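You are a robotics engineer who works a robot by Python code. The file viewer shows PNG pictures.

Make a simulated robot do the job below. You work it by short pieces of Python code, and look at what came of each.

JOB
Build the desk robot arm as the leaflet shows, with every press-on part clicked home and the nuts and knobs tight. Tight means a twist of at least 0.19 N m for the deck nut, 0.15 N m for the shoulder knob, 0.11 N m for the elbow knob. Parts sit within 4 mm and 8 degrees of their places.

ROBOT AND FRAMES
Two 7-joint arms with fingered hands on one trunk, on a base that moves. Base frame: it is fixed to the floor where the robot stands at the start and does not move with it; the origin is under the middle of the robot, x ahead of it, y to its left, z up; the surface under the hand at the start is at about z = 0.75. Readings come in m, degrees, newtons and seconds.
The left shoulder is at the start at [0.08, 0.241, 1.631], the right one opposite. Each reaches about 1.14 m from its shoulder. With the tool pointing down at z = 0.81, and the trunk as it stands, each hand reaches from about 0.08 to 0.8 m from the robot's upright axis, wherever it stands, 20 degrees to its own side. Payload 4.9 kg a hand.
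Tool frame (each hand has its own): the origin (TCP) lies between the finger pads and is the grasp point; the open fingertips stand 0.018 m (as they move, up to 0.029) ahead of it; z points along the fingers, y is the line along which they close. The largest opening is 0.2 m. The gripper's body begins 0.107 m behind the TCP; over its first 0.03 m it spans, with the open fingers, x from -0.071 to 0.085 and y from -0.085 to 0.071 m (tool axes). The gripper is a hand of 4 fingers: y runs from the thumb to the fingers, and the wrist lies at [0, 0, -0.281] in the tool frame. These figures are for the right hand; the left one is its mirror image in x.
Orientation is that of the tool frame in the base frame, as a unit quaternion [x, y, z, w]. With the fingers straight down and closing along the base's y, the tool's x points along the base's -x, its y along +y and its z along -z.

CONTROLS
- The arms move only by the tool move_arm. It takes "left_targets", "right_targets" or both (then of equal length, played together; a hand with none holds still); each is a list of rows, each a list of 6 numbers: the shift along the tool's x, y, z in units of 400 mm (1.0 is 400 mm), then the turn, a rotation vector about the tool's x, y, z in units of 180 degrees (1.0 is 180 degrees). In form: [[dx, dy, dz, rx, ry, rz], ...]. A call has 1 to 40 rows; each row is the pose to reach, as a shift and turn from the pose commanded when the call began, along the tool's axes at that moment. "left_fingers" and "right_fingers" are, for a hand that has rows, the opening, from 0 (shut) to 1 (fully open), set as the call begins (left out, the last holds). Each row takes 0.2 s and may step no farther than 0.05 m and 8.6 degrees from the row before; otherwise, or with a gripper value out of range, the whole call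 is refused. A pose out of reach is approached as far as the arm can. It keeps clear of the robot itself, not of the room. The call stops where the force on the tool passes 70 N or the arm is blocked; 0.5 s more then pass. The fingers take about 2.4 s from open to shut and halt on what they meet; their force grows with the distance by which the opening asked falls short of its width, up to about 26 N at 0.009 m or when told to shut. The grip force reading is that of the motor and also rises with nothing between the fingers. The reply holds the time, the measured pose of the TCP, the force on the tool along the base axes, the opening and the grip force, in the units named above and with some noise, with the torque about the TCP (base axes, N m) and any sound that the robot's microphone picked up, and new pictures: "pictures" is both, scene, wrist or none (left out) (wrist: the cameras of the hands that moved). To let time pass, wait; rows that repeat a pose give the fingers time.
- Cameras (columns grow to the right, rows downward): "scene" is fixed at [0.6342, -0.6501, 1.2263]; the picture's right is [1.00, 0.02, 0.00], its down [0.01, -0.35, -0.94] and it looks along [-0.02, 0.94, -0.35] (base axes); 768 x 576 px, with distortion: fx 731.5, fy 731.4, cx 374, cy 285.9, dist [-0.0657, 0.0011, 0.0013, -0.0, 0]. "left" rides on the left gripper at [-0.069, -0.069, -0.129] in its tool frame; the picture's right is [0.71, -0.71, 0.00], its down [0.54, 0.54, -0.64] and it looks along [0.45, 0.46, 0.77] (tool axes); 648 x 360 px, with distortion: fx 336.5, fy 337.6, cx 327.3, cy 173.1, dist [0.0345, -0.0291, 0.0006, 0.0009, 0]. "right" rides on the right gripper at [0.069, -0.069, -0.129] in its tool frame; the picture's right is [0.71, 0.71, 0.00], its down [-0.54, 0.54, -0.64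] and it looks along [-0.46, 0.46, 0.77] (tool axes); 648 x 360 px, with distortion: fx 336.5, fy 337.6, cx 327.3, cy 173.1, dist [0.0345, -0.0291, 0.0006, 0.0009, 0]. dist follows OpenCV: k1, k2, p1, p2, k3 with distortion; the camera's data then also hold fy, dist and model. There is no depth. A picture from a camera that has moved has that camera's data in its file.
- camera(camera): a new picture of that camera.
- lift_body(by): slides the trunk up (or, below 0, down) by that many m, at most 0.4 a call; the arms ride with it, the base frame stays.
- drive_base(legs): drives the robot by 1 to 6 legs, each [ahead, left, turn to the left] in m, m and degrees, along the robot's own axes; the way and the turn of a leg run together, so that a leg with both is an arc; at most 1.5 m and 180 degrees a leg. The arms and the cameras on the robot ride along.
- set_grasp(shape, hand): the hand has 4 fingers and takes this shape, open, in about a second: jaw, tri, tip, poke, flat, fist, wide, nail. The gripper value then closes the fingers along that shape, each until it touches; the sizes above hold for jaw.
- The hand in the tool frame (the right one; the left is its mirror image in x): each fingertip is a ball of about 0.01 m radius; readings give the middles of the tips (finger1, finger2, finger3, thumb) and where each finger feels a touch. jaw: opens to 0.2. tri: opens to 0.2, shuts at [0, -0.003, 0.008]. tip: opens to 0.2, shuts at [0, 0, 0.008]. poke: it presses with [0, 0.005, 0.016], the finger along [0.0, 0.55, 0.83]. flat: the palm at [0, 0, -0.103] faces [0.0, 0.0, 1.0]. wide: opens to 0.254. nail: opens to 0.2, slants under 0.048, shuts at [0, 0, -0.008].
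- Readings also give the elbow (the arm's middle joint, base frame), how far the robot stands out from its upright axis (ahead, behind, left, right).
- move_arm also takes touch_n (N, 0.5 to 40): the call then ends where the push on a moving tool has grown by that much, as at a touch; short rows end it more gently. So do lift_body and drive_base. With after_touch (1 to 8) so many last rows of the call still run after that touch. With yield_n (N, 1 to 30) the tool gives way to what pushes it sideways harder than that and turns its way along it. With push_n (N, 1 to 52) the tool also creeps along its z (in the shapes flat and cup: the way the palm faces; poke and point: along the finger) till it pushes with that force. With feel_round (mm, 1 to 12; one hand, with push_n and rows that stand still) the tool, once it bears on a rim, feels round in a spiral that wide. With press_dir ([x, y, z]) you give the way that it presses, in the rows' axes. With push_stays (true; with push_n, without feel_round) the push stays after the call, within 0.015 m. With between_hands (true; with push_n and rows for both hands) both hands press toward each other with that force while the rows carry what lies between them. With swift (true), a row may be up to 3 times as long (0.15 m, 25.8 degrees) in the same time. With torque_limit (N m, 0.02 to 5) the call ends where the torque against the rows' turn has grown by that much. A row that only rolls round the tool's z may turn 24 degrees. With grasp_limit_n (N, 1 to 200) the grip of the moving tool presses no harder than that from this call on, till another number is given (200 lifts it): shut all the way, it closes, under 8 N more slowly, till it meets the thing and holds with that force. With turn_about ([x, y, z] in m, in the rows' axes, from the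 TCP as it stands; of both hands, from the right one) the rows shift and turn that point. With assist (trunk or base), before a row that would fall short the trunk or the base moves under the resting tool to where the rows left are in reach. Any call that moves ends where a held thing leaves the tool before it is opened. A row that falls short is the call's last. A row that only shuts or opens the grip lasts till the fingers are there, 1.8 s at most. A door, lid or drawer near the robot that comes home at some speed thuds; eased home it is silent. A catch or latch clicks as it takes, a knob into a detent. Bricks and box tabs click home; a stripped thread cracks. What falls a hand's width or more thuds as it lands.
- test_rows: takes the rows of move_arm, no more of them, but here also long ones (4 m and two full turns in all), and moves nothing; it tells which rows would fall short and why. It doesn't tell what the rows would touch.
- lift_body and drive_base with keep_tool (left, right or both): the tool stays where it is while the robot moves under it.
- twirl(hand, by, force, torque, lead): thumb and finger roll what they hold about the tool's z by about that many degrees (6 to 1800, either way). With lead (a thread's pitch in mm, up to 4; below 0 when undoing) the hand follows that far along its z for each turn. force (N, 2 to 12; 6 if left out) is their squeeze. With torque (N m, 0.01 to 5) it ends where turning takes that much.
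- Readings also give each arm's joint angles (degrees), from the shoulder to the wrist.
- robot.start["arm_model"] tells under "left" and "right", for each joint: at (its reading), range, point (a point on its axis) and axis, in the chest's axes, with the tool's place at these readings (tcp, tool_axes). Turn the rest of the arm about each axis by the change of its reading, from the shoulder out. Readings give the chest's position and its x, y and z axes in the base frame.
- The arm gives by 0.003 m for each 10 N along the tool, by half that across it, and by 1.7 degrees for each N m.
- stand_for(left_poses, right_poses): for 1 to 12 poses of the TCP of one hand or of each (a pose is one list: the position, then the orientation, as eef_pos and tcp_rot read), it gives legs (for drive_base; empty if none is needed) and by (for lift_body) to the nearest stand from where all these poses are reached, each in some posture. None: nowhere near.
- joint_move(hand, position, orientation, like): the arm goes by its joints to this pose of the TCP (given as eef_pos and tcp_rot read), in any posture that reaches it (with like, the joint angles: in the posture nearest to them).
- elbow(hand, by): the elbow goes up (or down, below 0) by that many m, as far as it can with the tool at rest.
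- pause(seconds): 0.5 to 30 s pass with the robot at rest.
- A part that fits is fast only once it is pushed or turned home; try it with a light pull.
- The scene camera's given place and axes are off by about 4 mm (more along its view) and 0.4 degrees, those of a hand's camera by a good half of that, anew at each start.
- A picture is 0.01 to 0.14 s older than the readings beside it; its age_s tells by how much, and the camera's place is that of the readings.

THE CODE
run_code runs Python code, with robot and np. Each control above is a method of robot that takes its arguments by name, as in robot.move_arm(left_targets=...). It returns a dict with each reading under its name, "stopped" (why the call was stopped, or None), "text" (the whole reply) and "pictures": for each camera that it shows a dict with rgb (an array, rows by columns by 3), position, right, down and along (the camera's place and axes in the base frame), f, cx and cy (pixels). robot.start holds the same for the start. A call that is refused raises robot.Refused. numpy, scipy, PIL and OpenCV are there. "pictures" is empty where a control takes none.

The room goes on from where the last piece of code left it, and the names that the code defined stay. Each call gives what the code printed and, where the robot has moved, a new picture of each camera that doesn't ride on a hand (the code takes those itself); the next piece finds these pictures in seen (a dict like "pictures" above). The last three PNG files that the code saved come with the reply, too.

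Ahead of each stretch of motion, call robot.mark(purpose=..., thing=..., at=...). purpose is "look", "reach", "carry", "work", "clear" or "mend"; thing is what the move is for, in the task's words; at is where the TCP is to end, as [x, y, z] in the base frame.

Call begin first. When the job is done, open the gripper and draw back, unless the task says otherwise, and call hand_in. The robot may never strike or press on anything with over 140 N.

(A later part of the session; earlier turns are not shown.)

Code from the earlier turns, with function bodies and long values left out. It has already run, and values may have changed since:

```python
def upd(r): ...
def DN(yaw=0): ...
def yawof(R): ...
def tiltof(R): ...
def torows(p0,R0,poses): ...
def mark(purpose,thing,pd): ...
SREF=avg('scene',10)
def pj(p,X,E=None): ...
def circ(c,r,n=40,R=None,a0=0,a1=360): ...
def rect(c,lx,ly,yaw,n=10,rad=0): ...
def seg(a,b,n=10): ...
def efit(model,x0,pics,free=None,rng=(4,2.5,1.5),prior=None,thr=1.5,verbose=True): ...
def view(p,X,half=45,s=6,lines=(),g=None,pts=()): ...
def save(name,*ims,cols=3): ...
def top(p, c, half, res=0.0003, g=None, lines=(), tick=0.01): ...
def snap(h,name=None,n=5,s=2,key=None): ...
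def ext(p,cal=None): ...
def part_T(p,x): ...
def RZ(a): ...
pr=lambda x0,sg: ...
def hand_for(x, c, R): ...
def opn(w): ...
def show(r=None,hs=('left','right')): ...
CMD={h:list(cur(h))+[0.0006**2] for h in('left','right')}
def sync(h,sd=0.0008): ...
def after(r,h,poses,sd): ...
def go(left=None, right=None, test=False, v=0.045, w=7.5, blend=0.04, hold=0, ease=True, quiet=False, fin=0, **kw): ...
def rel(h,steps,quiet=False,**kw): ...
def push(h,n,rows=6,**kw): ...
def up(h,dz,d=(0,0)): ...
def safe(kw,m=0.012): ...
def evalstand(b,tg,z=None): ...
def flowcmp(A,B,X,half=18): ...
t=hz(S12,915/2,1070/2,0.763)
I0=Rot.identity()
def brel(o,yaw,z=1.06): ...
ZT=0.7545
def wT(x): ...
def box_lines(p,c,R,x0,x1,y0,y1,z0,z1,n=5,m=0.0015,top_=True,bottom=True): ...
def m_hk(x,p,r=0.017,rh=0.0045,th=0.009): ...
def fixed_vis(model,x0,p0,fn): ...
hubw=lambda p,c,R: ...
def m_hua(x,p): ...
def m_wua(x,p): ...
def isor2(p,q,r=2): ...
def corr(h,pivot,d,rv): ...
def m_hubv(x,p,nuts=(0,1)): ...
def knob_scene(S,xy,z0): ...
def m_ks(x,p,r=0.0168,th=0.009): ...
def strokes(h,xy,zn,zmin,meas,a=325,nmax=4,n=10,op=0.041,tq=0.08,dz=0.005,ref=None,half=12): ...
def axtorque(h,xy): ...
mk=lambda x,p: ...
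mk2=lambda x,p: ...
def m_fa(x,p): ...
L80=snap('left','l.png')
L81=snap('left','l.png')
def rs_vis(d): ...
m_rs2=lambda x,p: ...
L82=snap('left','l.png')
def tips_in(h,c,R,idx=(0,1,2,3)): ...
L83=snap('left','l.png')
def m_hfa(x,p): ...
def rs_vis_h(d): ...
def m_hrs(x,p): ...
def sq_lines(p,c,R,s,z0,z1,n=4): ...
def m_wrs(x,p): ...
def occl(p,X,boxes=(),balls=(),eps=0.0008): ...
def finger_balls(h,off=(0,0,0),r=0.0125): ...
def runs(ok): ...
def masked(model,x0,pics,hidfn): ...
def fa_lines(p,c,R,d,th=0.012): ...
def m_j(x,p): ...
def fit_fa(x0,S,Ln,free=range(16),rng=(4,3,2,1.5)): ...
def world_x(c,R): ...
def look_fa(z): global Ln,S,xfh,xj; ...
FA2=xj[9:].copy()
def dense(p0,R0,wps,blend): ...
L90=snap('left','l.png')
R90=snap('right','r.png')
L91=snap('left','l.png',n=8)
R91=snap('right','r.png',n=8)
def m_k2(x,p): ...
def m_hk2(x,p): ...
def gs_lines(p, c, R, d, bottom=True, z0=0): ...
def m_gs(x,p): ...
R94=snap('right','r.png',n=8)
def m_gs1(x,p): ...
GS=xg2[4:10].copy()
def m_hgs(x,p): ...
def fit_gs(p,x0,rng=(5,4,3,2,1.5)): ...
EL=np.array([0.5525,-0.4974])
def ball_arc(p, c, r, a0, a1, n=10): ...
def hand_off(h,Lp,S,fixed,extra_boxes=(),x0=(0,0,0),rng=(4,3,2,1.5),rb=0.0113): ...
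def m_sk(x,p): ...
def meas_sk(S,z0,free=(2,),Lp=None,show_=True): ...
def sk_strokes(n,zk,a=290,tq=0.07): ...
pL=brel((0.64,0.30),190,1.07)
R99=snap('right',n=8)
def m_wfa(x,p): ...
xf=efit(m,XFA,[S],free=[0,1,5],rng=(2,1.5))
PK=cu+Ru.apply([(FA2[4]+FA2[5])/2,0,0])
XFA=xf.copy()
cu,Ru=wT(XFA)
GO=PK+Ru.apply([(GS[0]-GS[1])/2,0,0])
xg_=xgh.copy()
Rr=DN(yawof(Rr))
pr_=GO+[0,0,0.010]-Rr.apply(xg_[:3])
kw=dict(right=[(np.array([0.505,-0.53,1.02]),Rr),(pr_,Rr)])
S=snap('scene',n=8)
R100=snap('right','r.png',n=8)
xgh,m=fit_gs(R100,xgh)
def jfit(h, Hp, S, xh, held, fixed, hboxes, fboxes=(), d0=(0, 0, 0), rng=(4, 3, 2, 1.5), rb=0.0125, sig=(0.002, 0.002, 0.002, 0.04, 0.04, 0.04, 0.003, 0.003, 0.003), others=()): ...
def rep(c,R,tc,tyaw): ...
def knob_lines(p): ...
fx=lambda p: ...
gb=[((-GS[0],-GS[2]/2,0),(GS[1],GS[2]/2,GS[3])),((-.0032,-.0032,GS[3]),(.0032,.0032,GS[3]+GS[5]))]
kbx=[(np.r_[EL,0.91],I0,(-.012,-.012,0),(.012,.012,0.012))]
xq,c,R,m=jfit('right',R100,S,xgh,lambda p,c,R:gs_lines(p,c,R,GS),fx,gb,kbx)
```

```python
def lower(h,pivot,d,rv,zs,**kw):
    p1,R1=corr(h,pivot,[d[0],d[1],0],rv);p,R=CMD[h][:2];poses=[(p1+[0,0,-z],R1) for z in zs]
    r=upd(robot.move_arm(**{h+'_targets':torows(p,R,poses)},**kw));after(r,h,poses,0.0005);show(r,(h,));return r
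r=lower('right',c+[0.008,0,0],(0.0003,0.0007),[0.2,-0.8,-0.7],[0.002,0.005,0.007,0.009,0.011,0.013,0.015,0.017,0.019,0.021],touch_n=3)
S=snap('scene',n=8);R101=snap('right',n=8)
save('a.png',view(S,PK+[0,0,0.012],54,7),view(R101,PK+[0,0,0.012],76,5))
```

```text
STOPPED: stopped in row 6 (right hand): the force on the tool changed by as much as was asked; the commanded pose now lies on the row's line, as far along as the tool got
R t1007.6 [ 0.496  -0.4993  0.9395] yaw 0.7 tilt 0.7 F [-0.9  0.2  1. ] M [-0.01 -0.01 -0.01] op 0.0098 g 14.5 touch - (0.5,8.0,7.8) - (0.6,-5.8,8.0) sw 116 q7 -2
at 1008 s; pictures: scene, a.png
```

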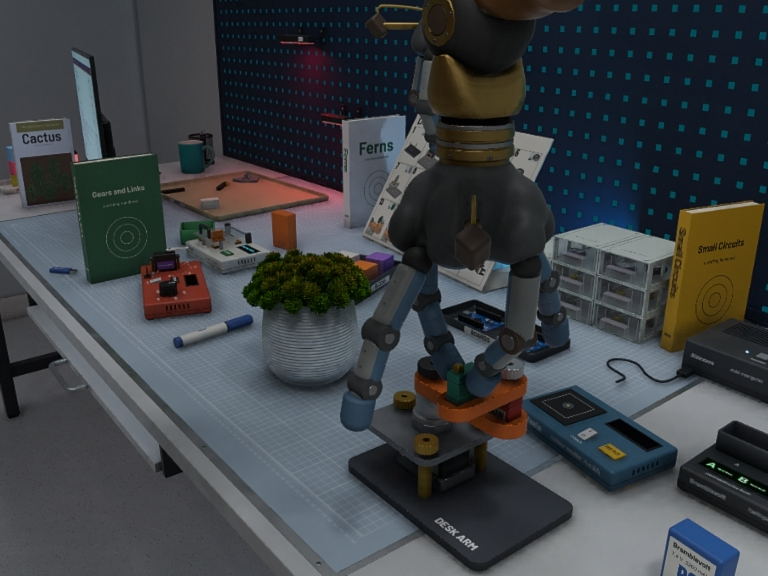

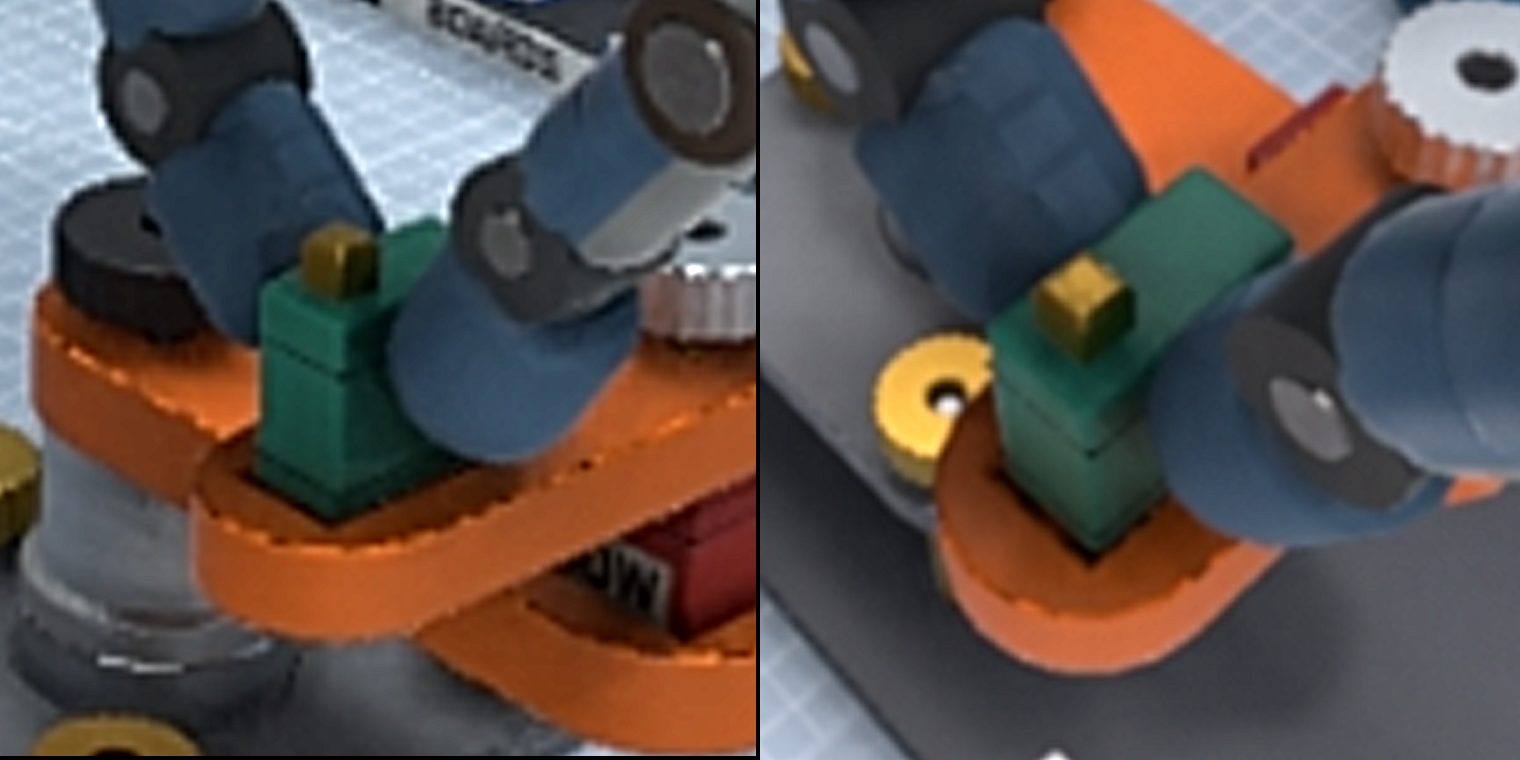

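```python
def slide(h,d,n=3,ts=(0.4,0.8,1,1,1,1,1)):
    p,R=CMD[h][:2];pd=[float(x) for x in R.inv().apply([0,0,-1])];poses=[(p+np.array([d[0],d[1],0])*t_,R) for t_ in ts]
    r=upd(robot.move_arm(**{h+'_targets':torows(p,R,poses)},push_n=n,press_dir=pd));show(r,(h,));sync(h);return r
r=slide('right',(-0.0008,0.0),3)
S=snap('scene',n=8);R101=snap('right',n=8)
save('a.png',view(S,PK+[0,0,0.012],54,7),view(R101,PK+[0,0,0.012],76,5))
```

```text
R t1009.4 [ 0.4947 -0.5007  0.9353] yaw 0.7 tilt 0.8 F [-0.1  0.7 -0.1] M [-0.01 -0.04 -0.01] op 0.0098 g 13.7 touch - (0.0,8.6,7.5) - (-0.6,-6.3,7.7) sw 116 q7 -2
at 1009 s; pictures: scene, a.png
```

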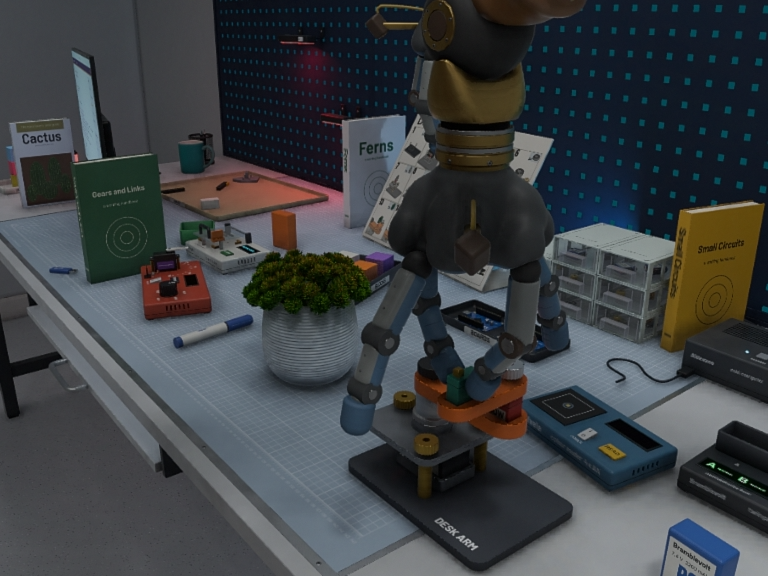

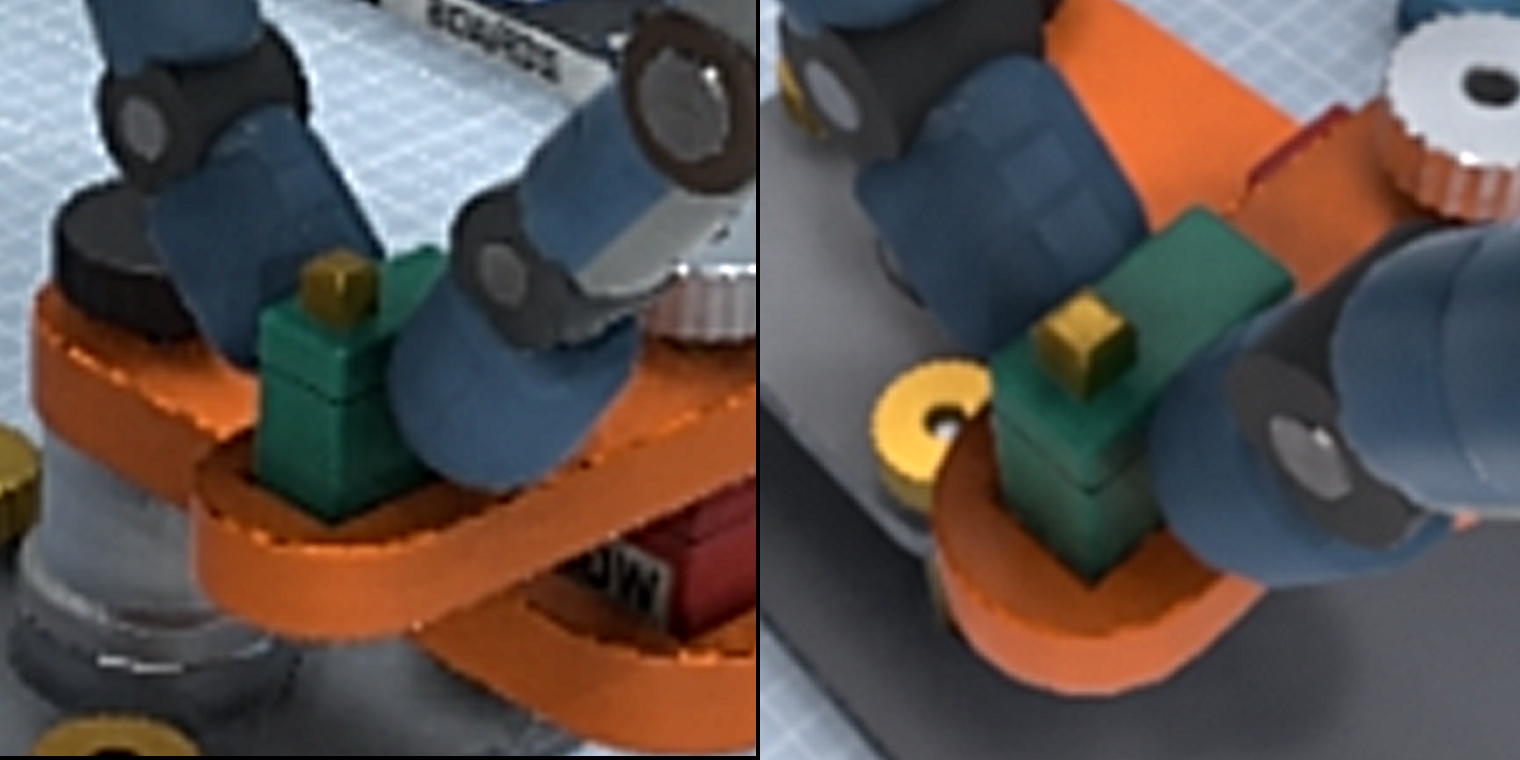

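```python
mark('work','press the green wrist servo home',[PK[0],PK[1],0.930])
r=push('right',8,rows=6)
S=snap('scene',n=8);R101=snap('right',n=8);print(flowcmp(SREF,S,t))
save('a.png',view(S,PK+[0,0,0.012],54,7),view(R101,PK+[0,0,0.012],76,5))
```

```text
* heard : snap
R t1010.8 [ 0.4949 -0.4998  0.9305] yaw 0.7 tilt 0.7 F [-0.4  0.7  3.2] M [0.04 0.03 0.01] op 0.0094 g 14.2 touch - (0.0,8.9,8.0) - (0.7,-6.3,8.9) sw 116 q7 -2
   F now [-1.1  0.1  7.6]
(array([-0.47, -0.5 ], dtype=float32), 0.956)
at 1011 s; pictures: scene, a.png
```

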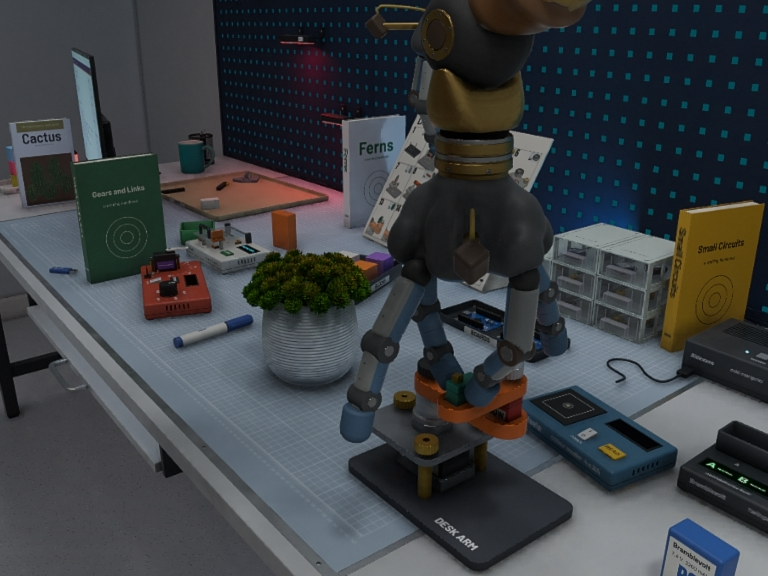

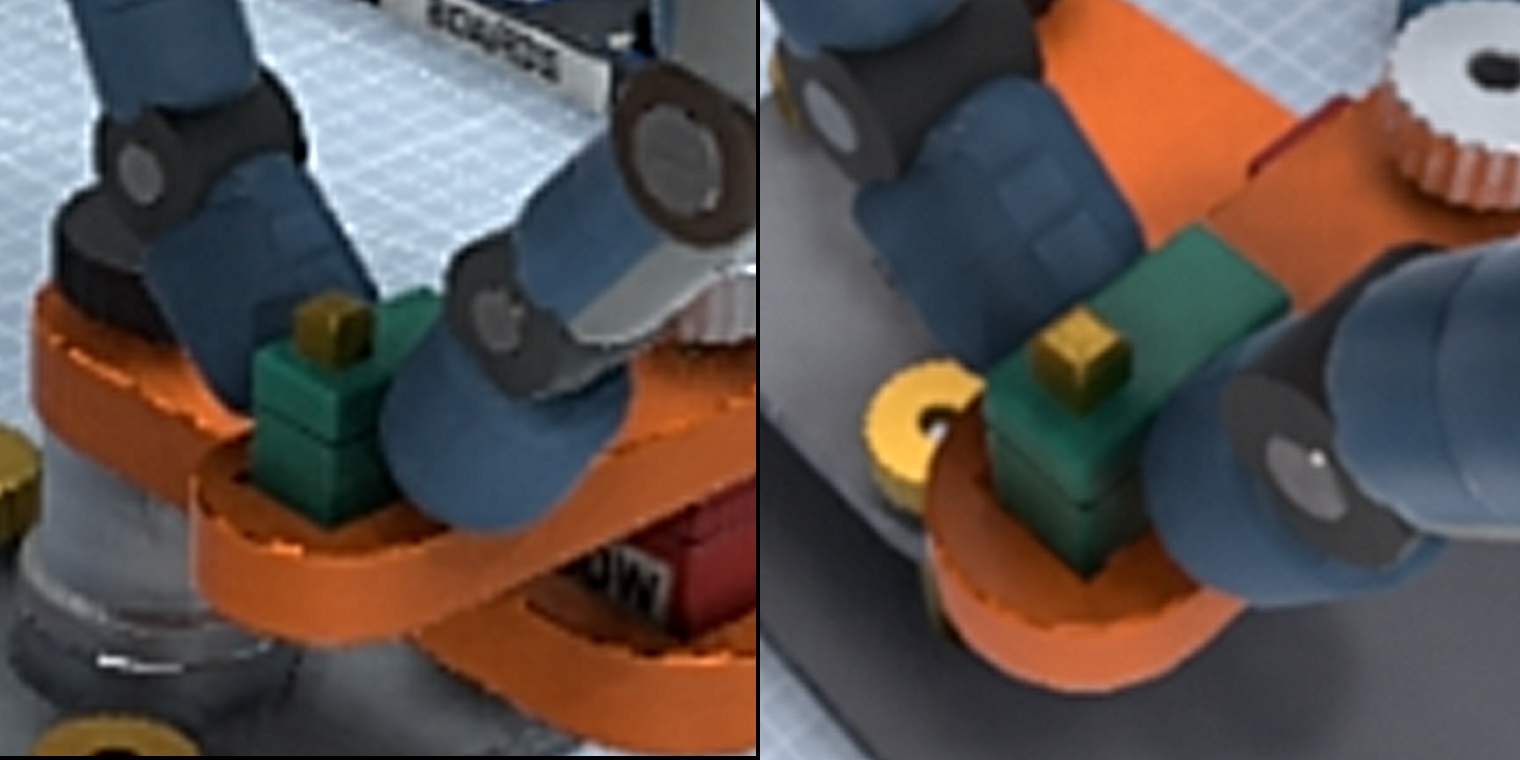

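```python
mark('clear','let go of the green wrist servo',brel((0.64,-0.15),40,1.09)[0])
r=rel('right',[(0,0,0.003)]*2,right_fingers=opn(0.036))
PM=np.array([1.09,1.055,0.7605])
save('a.png',view(L90,PM,36,9),view(L91,PM,36,9),view(R94,PM,45,7),view(R91,PM,30,10),view(L80,PM,36,9),top(L90,PM,0.06,0.0002))
save('b.png',top(L90,(0.995,1.015,0.7635),0.055,0.0002),top(R94,(0.995,1.015,0.7635),0.055,0.0002),top(R90,(0.85,1.05,0.7635),0.055,0.0002),view(R91,(0.862,0.82,0.765),40,7),view(R90,(0.862,0.82,0.765),30,9),view(L80,(0.862,0.82,0.765),30,9))
```

```text
R t1011.6 [ 0.4945 -0.4997  0.9303] yaw 0.7 tilt 0.7 F [ 0.4 -0.7  0. ] M [ 0.   -0.01  0.01] op 0.018 g 0.0  sw 116 q7 -2
at 1012 s; pictures: scene, a.png, b.png
```

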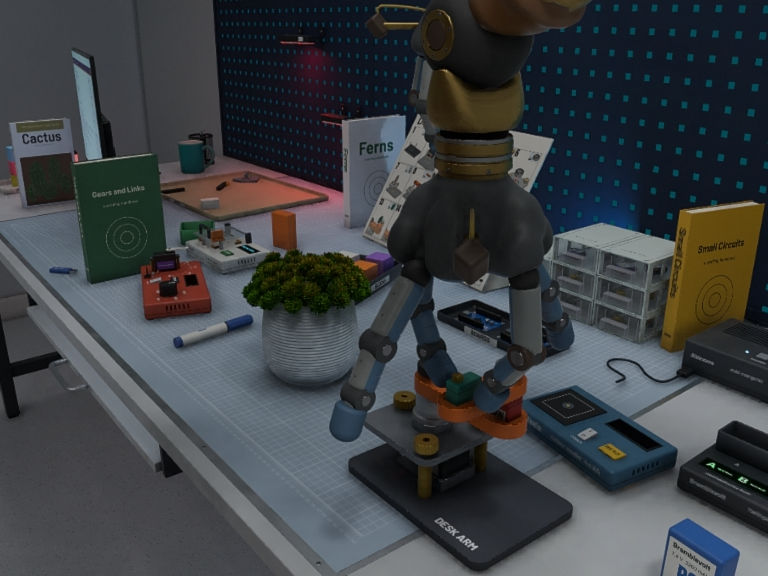

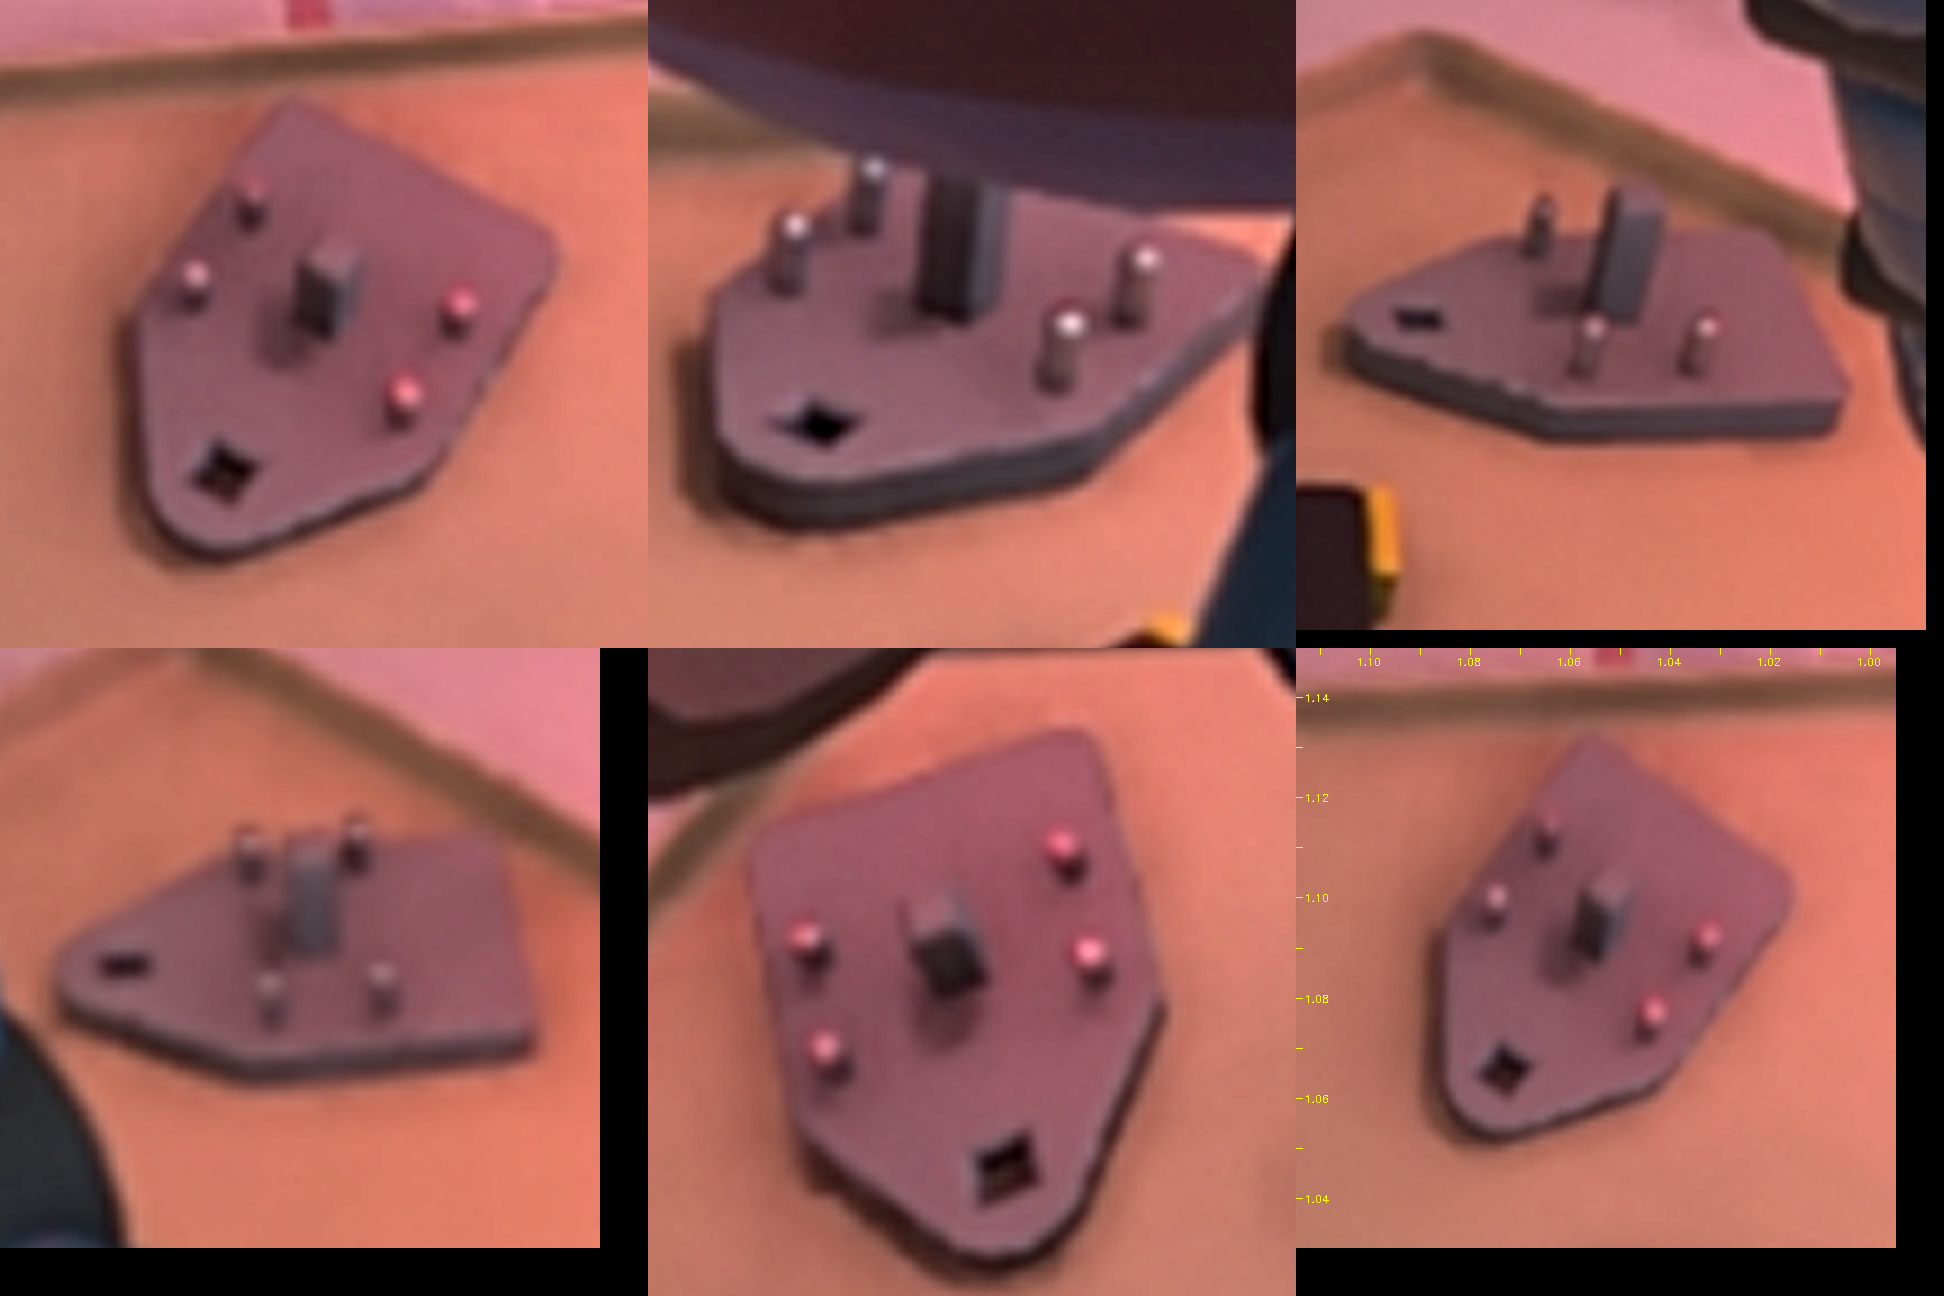

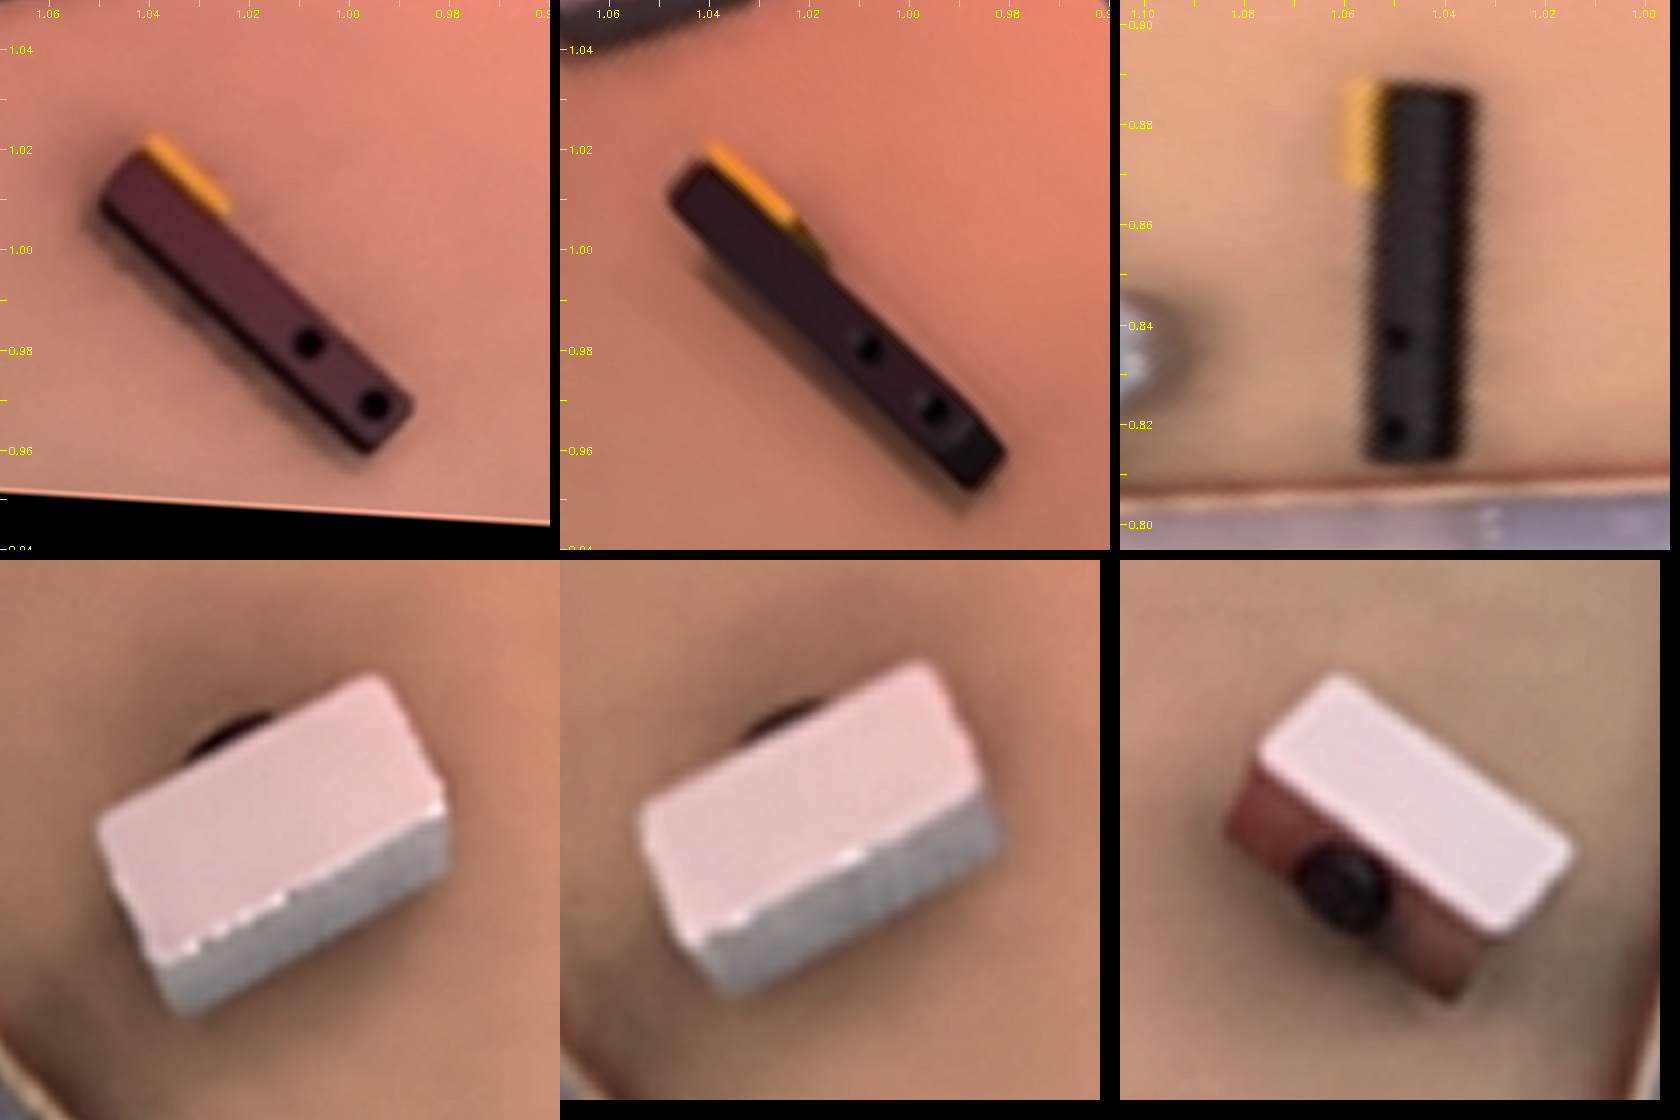

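```python
def pm_lines(p,c,R,d,detail=True):
    # origin: hole centre on the top face, x toward the post
    rn,xs_,hw,xe,th,s,xp,sp,hp,x1,x2,yp,hpin=d[:13];o=R.inv().apply(ext(p)[1]-c)
    a=np.arctan2(hw,xs_)+np.arccos(rn/np.hypot(hw,xs_));tp=np.array([rn*np.cos(a),rn*np.sin(a)]);L=[]
    def sg(A,B,z,m=0.003,n=8):
        A,B=np.array(A),np.array(B);u=(B-A)/np.linalg.norm(B-A)*m;return seg((*(A+u),z),(*(B-u),z),n)
    E=[((tp[0],tp[1]),(xs_,hw)),((xs_,hw),(xe,hw)),((xe,hw),(xe,-hw)),((xe,-hw),(xs_,-hw)),((xs_,-hw),(tp[0],-tp[1]))]
    for A,B in E:
        L.append(sg(A,B,0));n_=np.array([-(B[1]-A[1]),B[0]-A[0]])
        if n_@(o[:2]-np.array(A))/np.linalg.norm(n_)>0.25*o[2]: L.append(sg(A,B,-th))
    L.append(circ((0,0,0),rn,10,a0=130,a1=230))
    if o[0]<-0.3*o[2]: L.append(circ((0,0,-th),rn,10,a0=135,a1=225))
    L+=rect((0,0,0),s,s,0,3,0.001);L=[c+R.apply(l) for l in L]
    if detail:
        L+=sq_lines(p,c+R.apply([xp,0,0]),R,sp,0,hp,n=4)
        for x_ in(x1,x2):
            for y_ in(-yp,yp):
                q=c+R.apply([x_,y_,0]);u=np.cross(R.apply([0,0,1]),ext(p)[1]-q);u/=np.linalg.norm(u)
                L+=[seg(q+sg_*u*0.002+R.apply([0,0,0.001]),q+sg_*u*0.002+R.apply([0,0,hpin-0.002]),3) for sg_ in(-1,1)]
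    return L
def m_pm(x,p):
    return [l-x[17+3*PI[id(p)]:20+3*PI[id(p)]] for l in pm_lines(p,np.array(x[:3]),RZ(x[3]),x[4:17])]
pics=[L90,R94,R91,L80,L91];PI={id(p):i for i,p in enumerate(pics)}
x0=np.r_[1.0655,1.073,0.7605,-36,0.012,0.019,0.026,0.060,0.006,0.0075,0.032,0.007,0.021,0.027,0.045,0.0195,0.011,np.zeros(15)]
save('a.png',*[view(p,PM,36,9,lines=m_pm(x0,p)) for p in pics])
```

```text
at 1012 s; pictures: a.png
```

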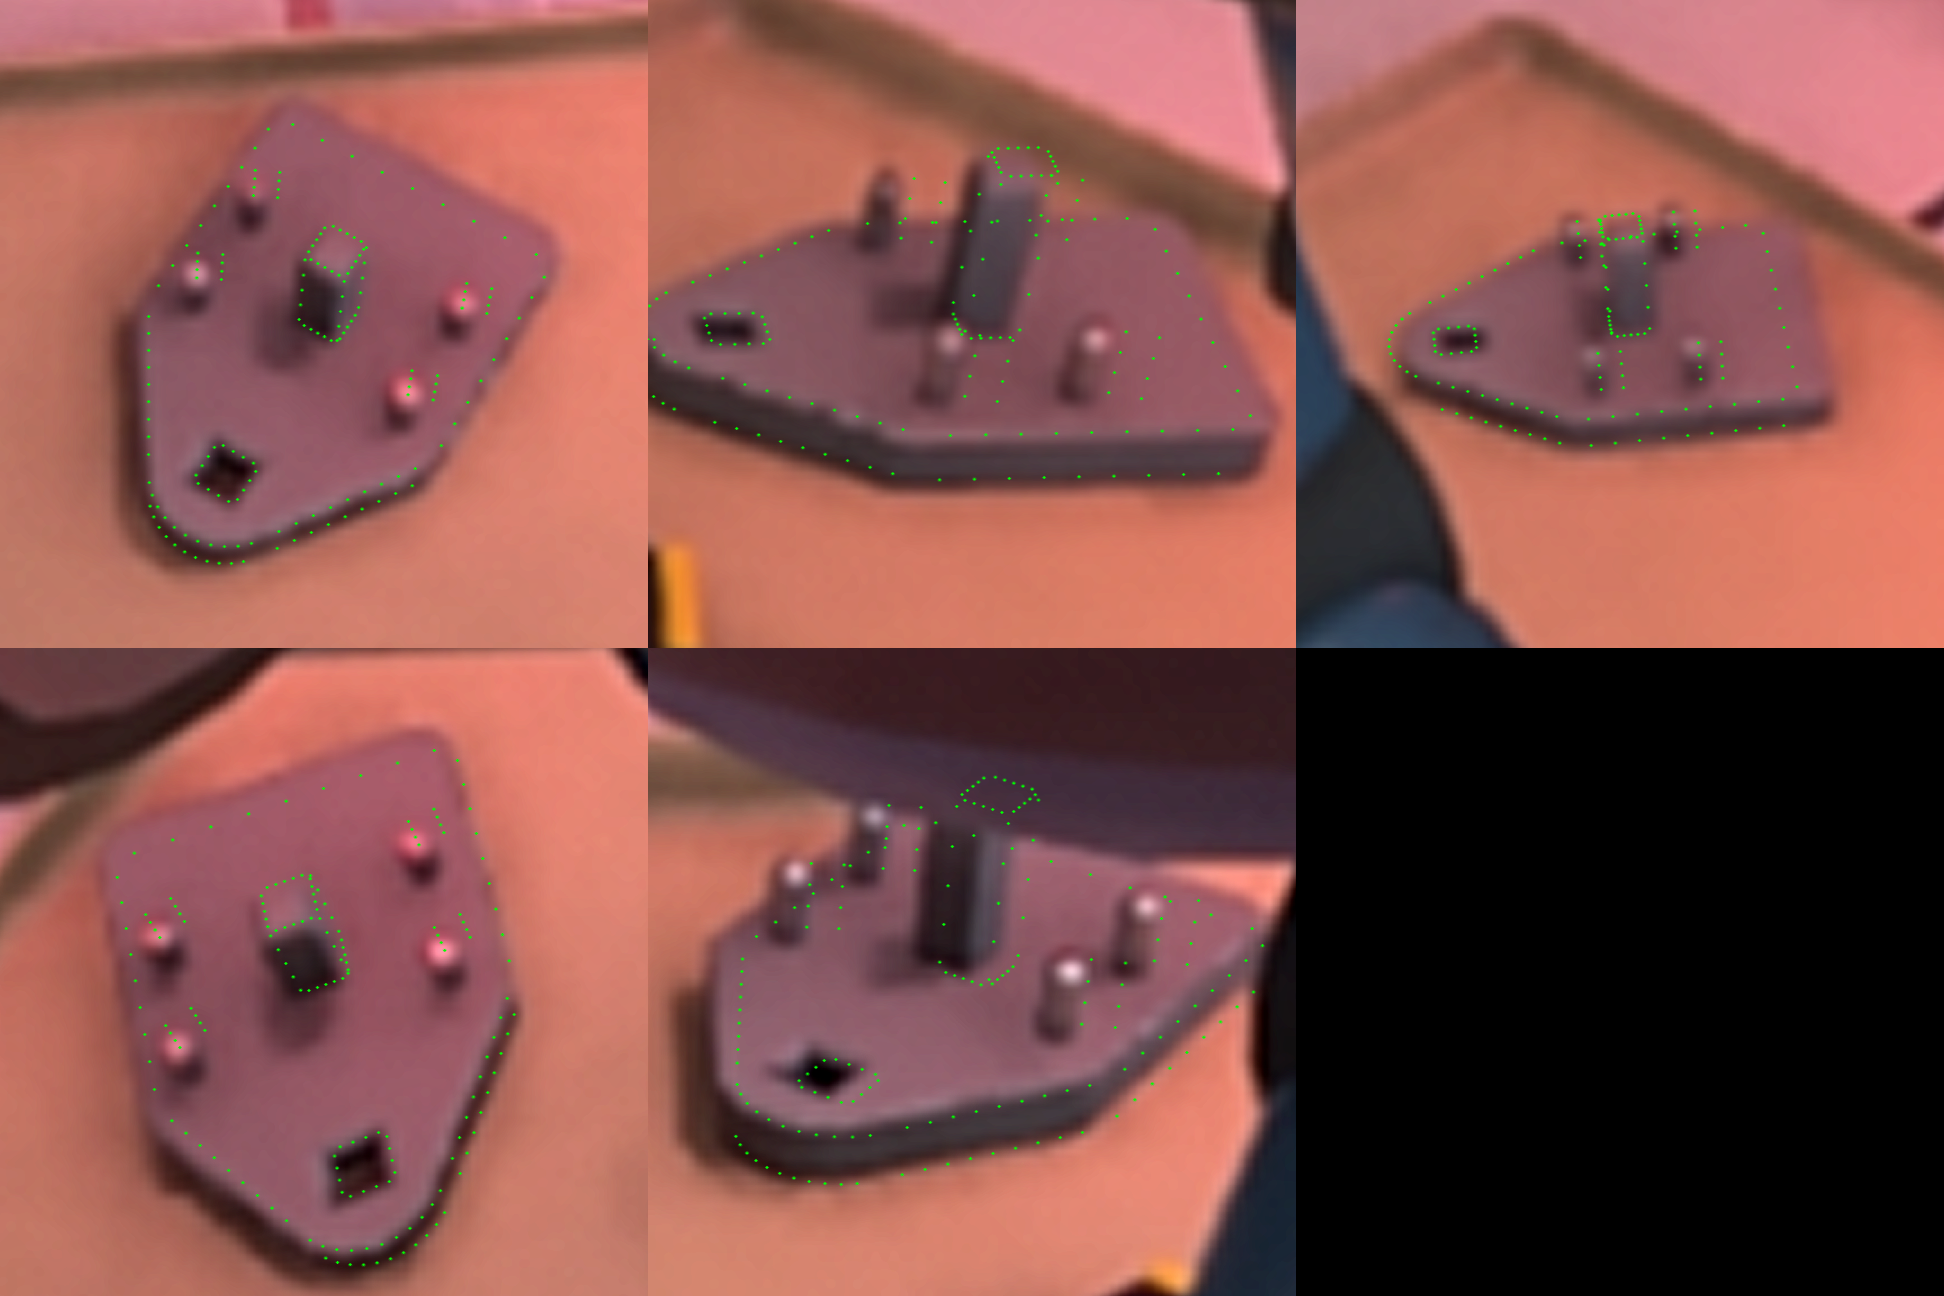

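```python
x0[4:17]=[0.012,0.019,0.027,0.064,0.006,0.0075,0.032,0.007,0.020,0.024,0.042,0.0195,0.010]
x0[20:23]=[0,-0.001,0.0005];x0[23:26]=[0,0,0.0005];x0[26:29]=[0.0005,-0.0005,0];x0[29:32]=[0,-0.002,-0.0005]
def m_pm0(x,p): return m_pm(x,p)
mm=masked(m_pm,x0,pics,lambda p,i,l:(pj(p,l)[:,1]>pj(p,PM[None])[0,1]+11) if p is L91 else np.zeros(len(l),bool))
xp_=efit(mm,x0,pics,free=[0,1,3]+list(range(4,17))+list(range(20,32)),rng=(2.5,2,1.5,1.2),prior=pr(x0,[.002]*3+[3]+[.002]*13+[.002]*15))
PD=xp_[4:17].copy()
save('a.png',*[view(p,PM,36,9,lines=mm(xp_,p)) for p in pics])
def fg_lines(p,c,R,d,side):
    # origin: rear hole centre on the top face, x toward the tip; side=+1: pad on the +y side
    a,b,w,h,dh,rh,pl,pt=d[:8];o=R.inv().apply(ext(p)[1]-c)
    L=box_lines(p,c,R,-a,b,-w/2,w/2,-h,0,n=8,m=0.0015)+[circ((0,0,0),rh,10),circ((dh,0,0),rh,10)]
    y=side*(w/2+pt);L+=[seg((b-pl+0.001,y,-0.0005),(b-0.001,y,-0.0005),5)]
    return [c+R.apply(l) for l in L]
def m_fgA(x,p): return [l-x[12+3*PI[id(p)]:15+3*PI[id(p)]] for l in fg_lines(p,np.array([x[0],x[1],ZT+x[7]]),RZ(x[3]),x[4:12],-1)]
def m_fgB(x,p): return [l-x[12+3*PI[id(p)]:15+3*PI[id(p)]] for l in fg_lines(p,np.array([x[0],x[1],ZT+x[7]]),RZ(x[3]),x[4:12],1)]
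pics=[L81,L83,L82];PI={id(p):i for i,p in enumerate(pics)}
x0=np.r_[0.8195,1.0505,0,-1.5,0.006,0.069,0.012,0.010,0.018,0.0027,0.022,0.003,np.zeros(9)]
save('b.png',*[view(p,(0.85,1.05,0.76),54,6,lines=m_fgB(x0,p)) for p in pics])
for b in [(0.28,0.94,0),(0.28,0.92,-4),(0.28,0.9,-6),(0.28,0.98,-4)]:
    print(b,evalstand(b,[('left',(1.09,1.055,0.785),235),('right',(0.842,1.05,0.775),0)]))
```

```text
fit [  1.0651   1.0734   0.7605 -35.7525   0.0117   0.0184   0.0274   0.066    0.0068   0.0071   0.0322   0.0074   0.019    0.023    0.0403   0.0189   0.01
   0.       0.       0.       0.0005  -0.0011   0.0004  -0.0005   0.0023  -0.0012  -0.      -0.0013  -0.0013  -0.0007  -0.0023  -0.0006] n 629/675 med 0.19 px
(0.28, 0.94, 0) [('l', 'e0.0 q4 44 q7 0', ('bar2', 0.068, 0.1)), ('r', 'e0.0 q4 81 q7 -1', ('monitor', 0.046, 0.046))]
(0.28, 0.92, -4) [('l', 'e0.0 q4 52 q7 3', ('bar2', 0.068, 0.116)), ('r', 'e0.0 q4 76 q7 -5', ('monitor', 0.046, 0.046))]
(0.28, 0.9, -6) [('l', 'e0.0 q4 56 q7 3', ('bar2', 0.068, 0.119)), ('r', 'e0.0 q4 71 q7 -7', ('monitor', 0.046, 0.046))]
(0.28, 0.98, -4) [('l', 'e0.0 q4 48 q7 5', ('bar2', 0.068, 0.12)), ('r', 'e0.0 q4 83 q7 -4', ('monitor', 0.046, 0.046))]
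at 1012 s; pictures: a.png, b.png
```

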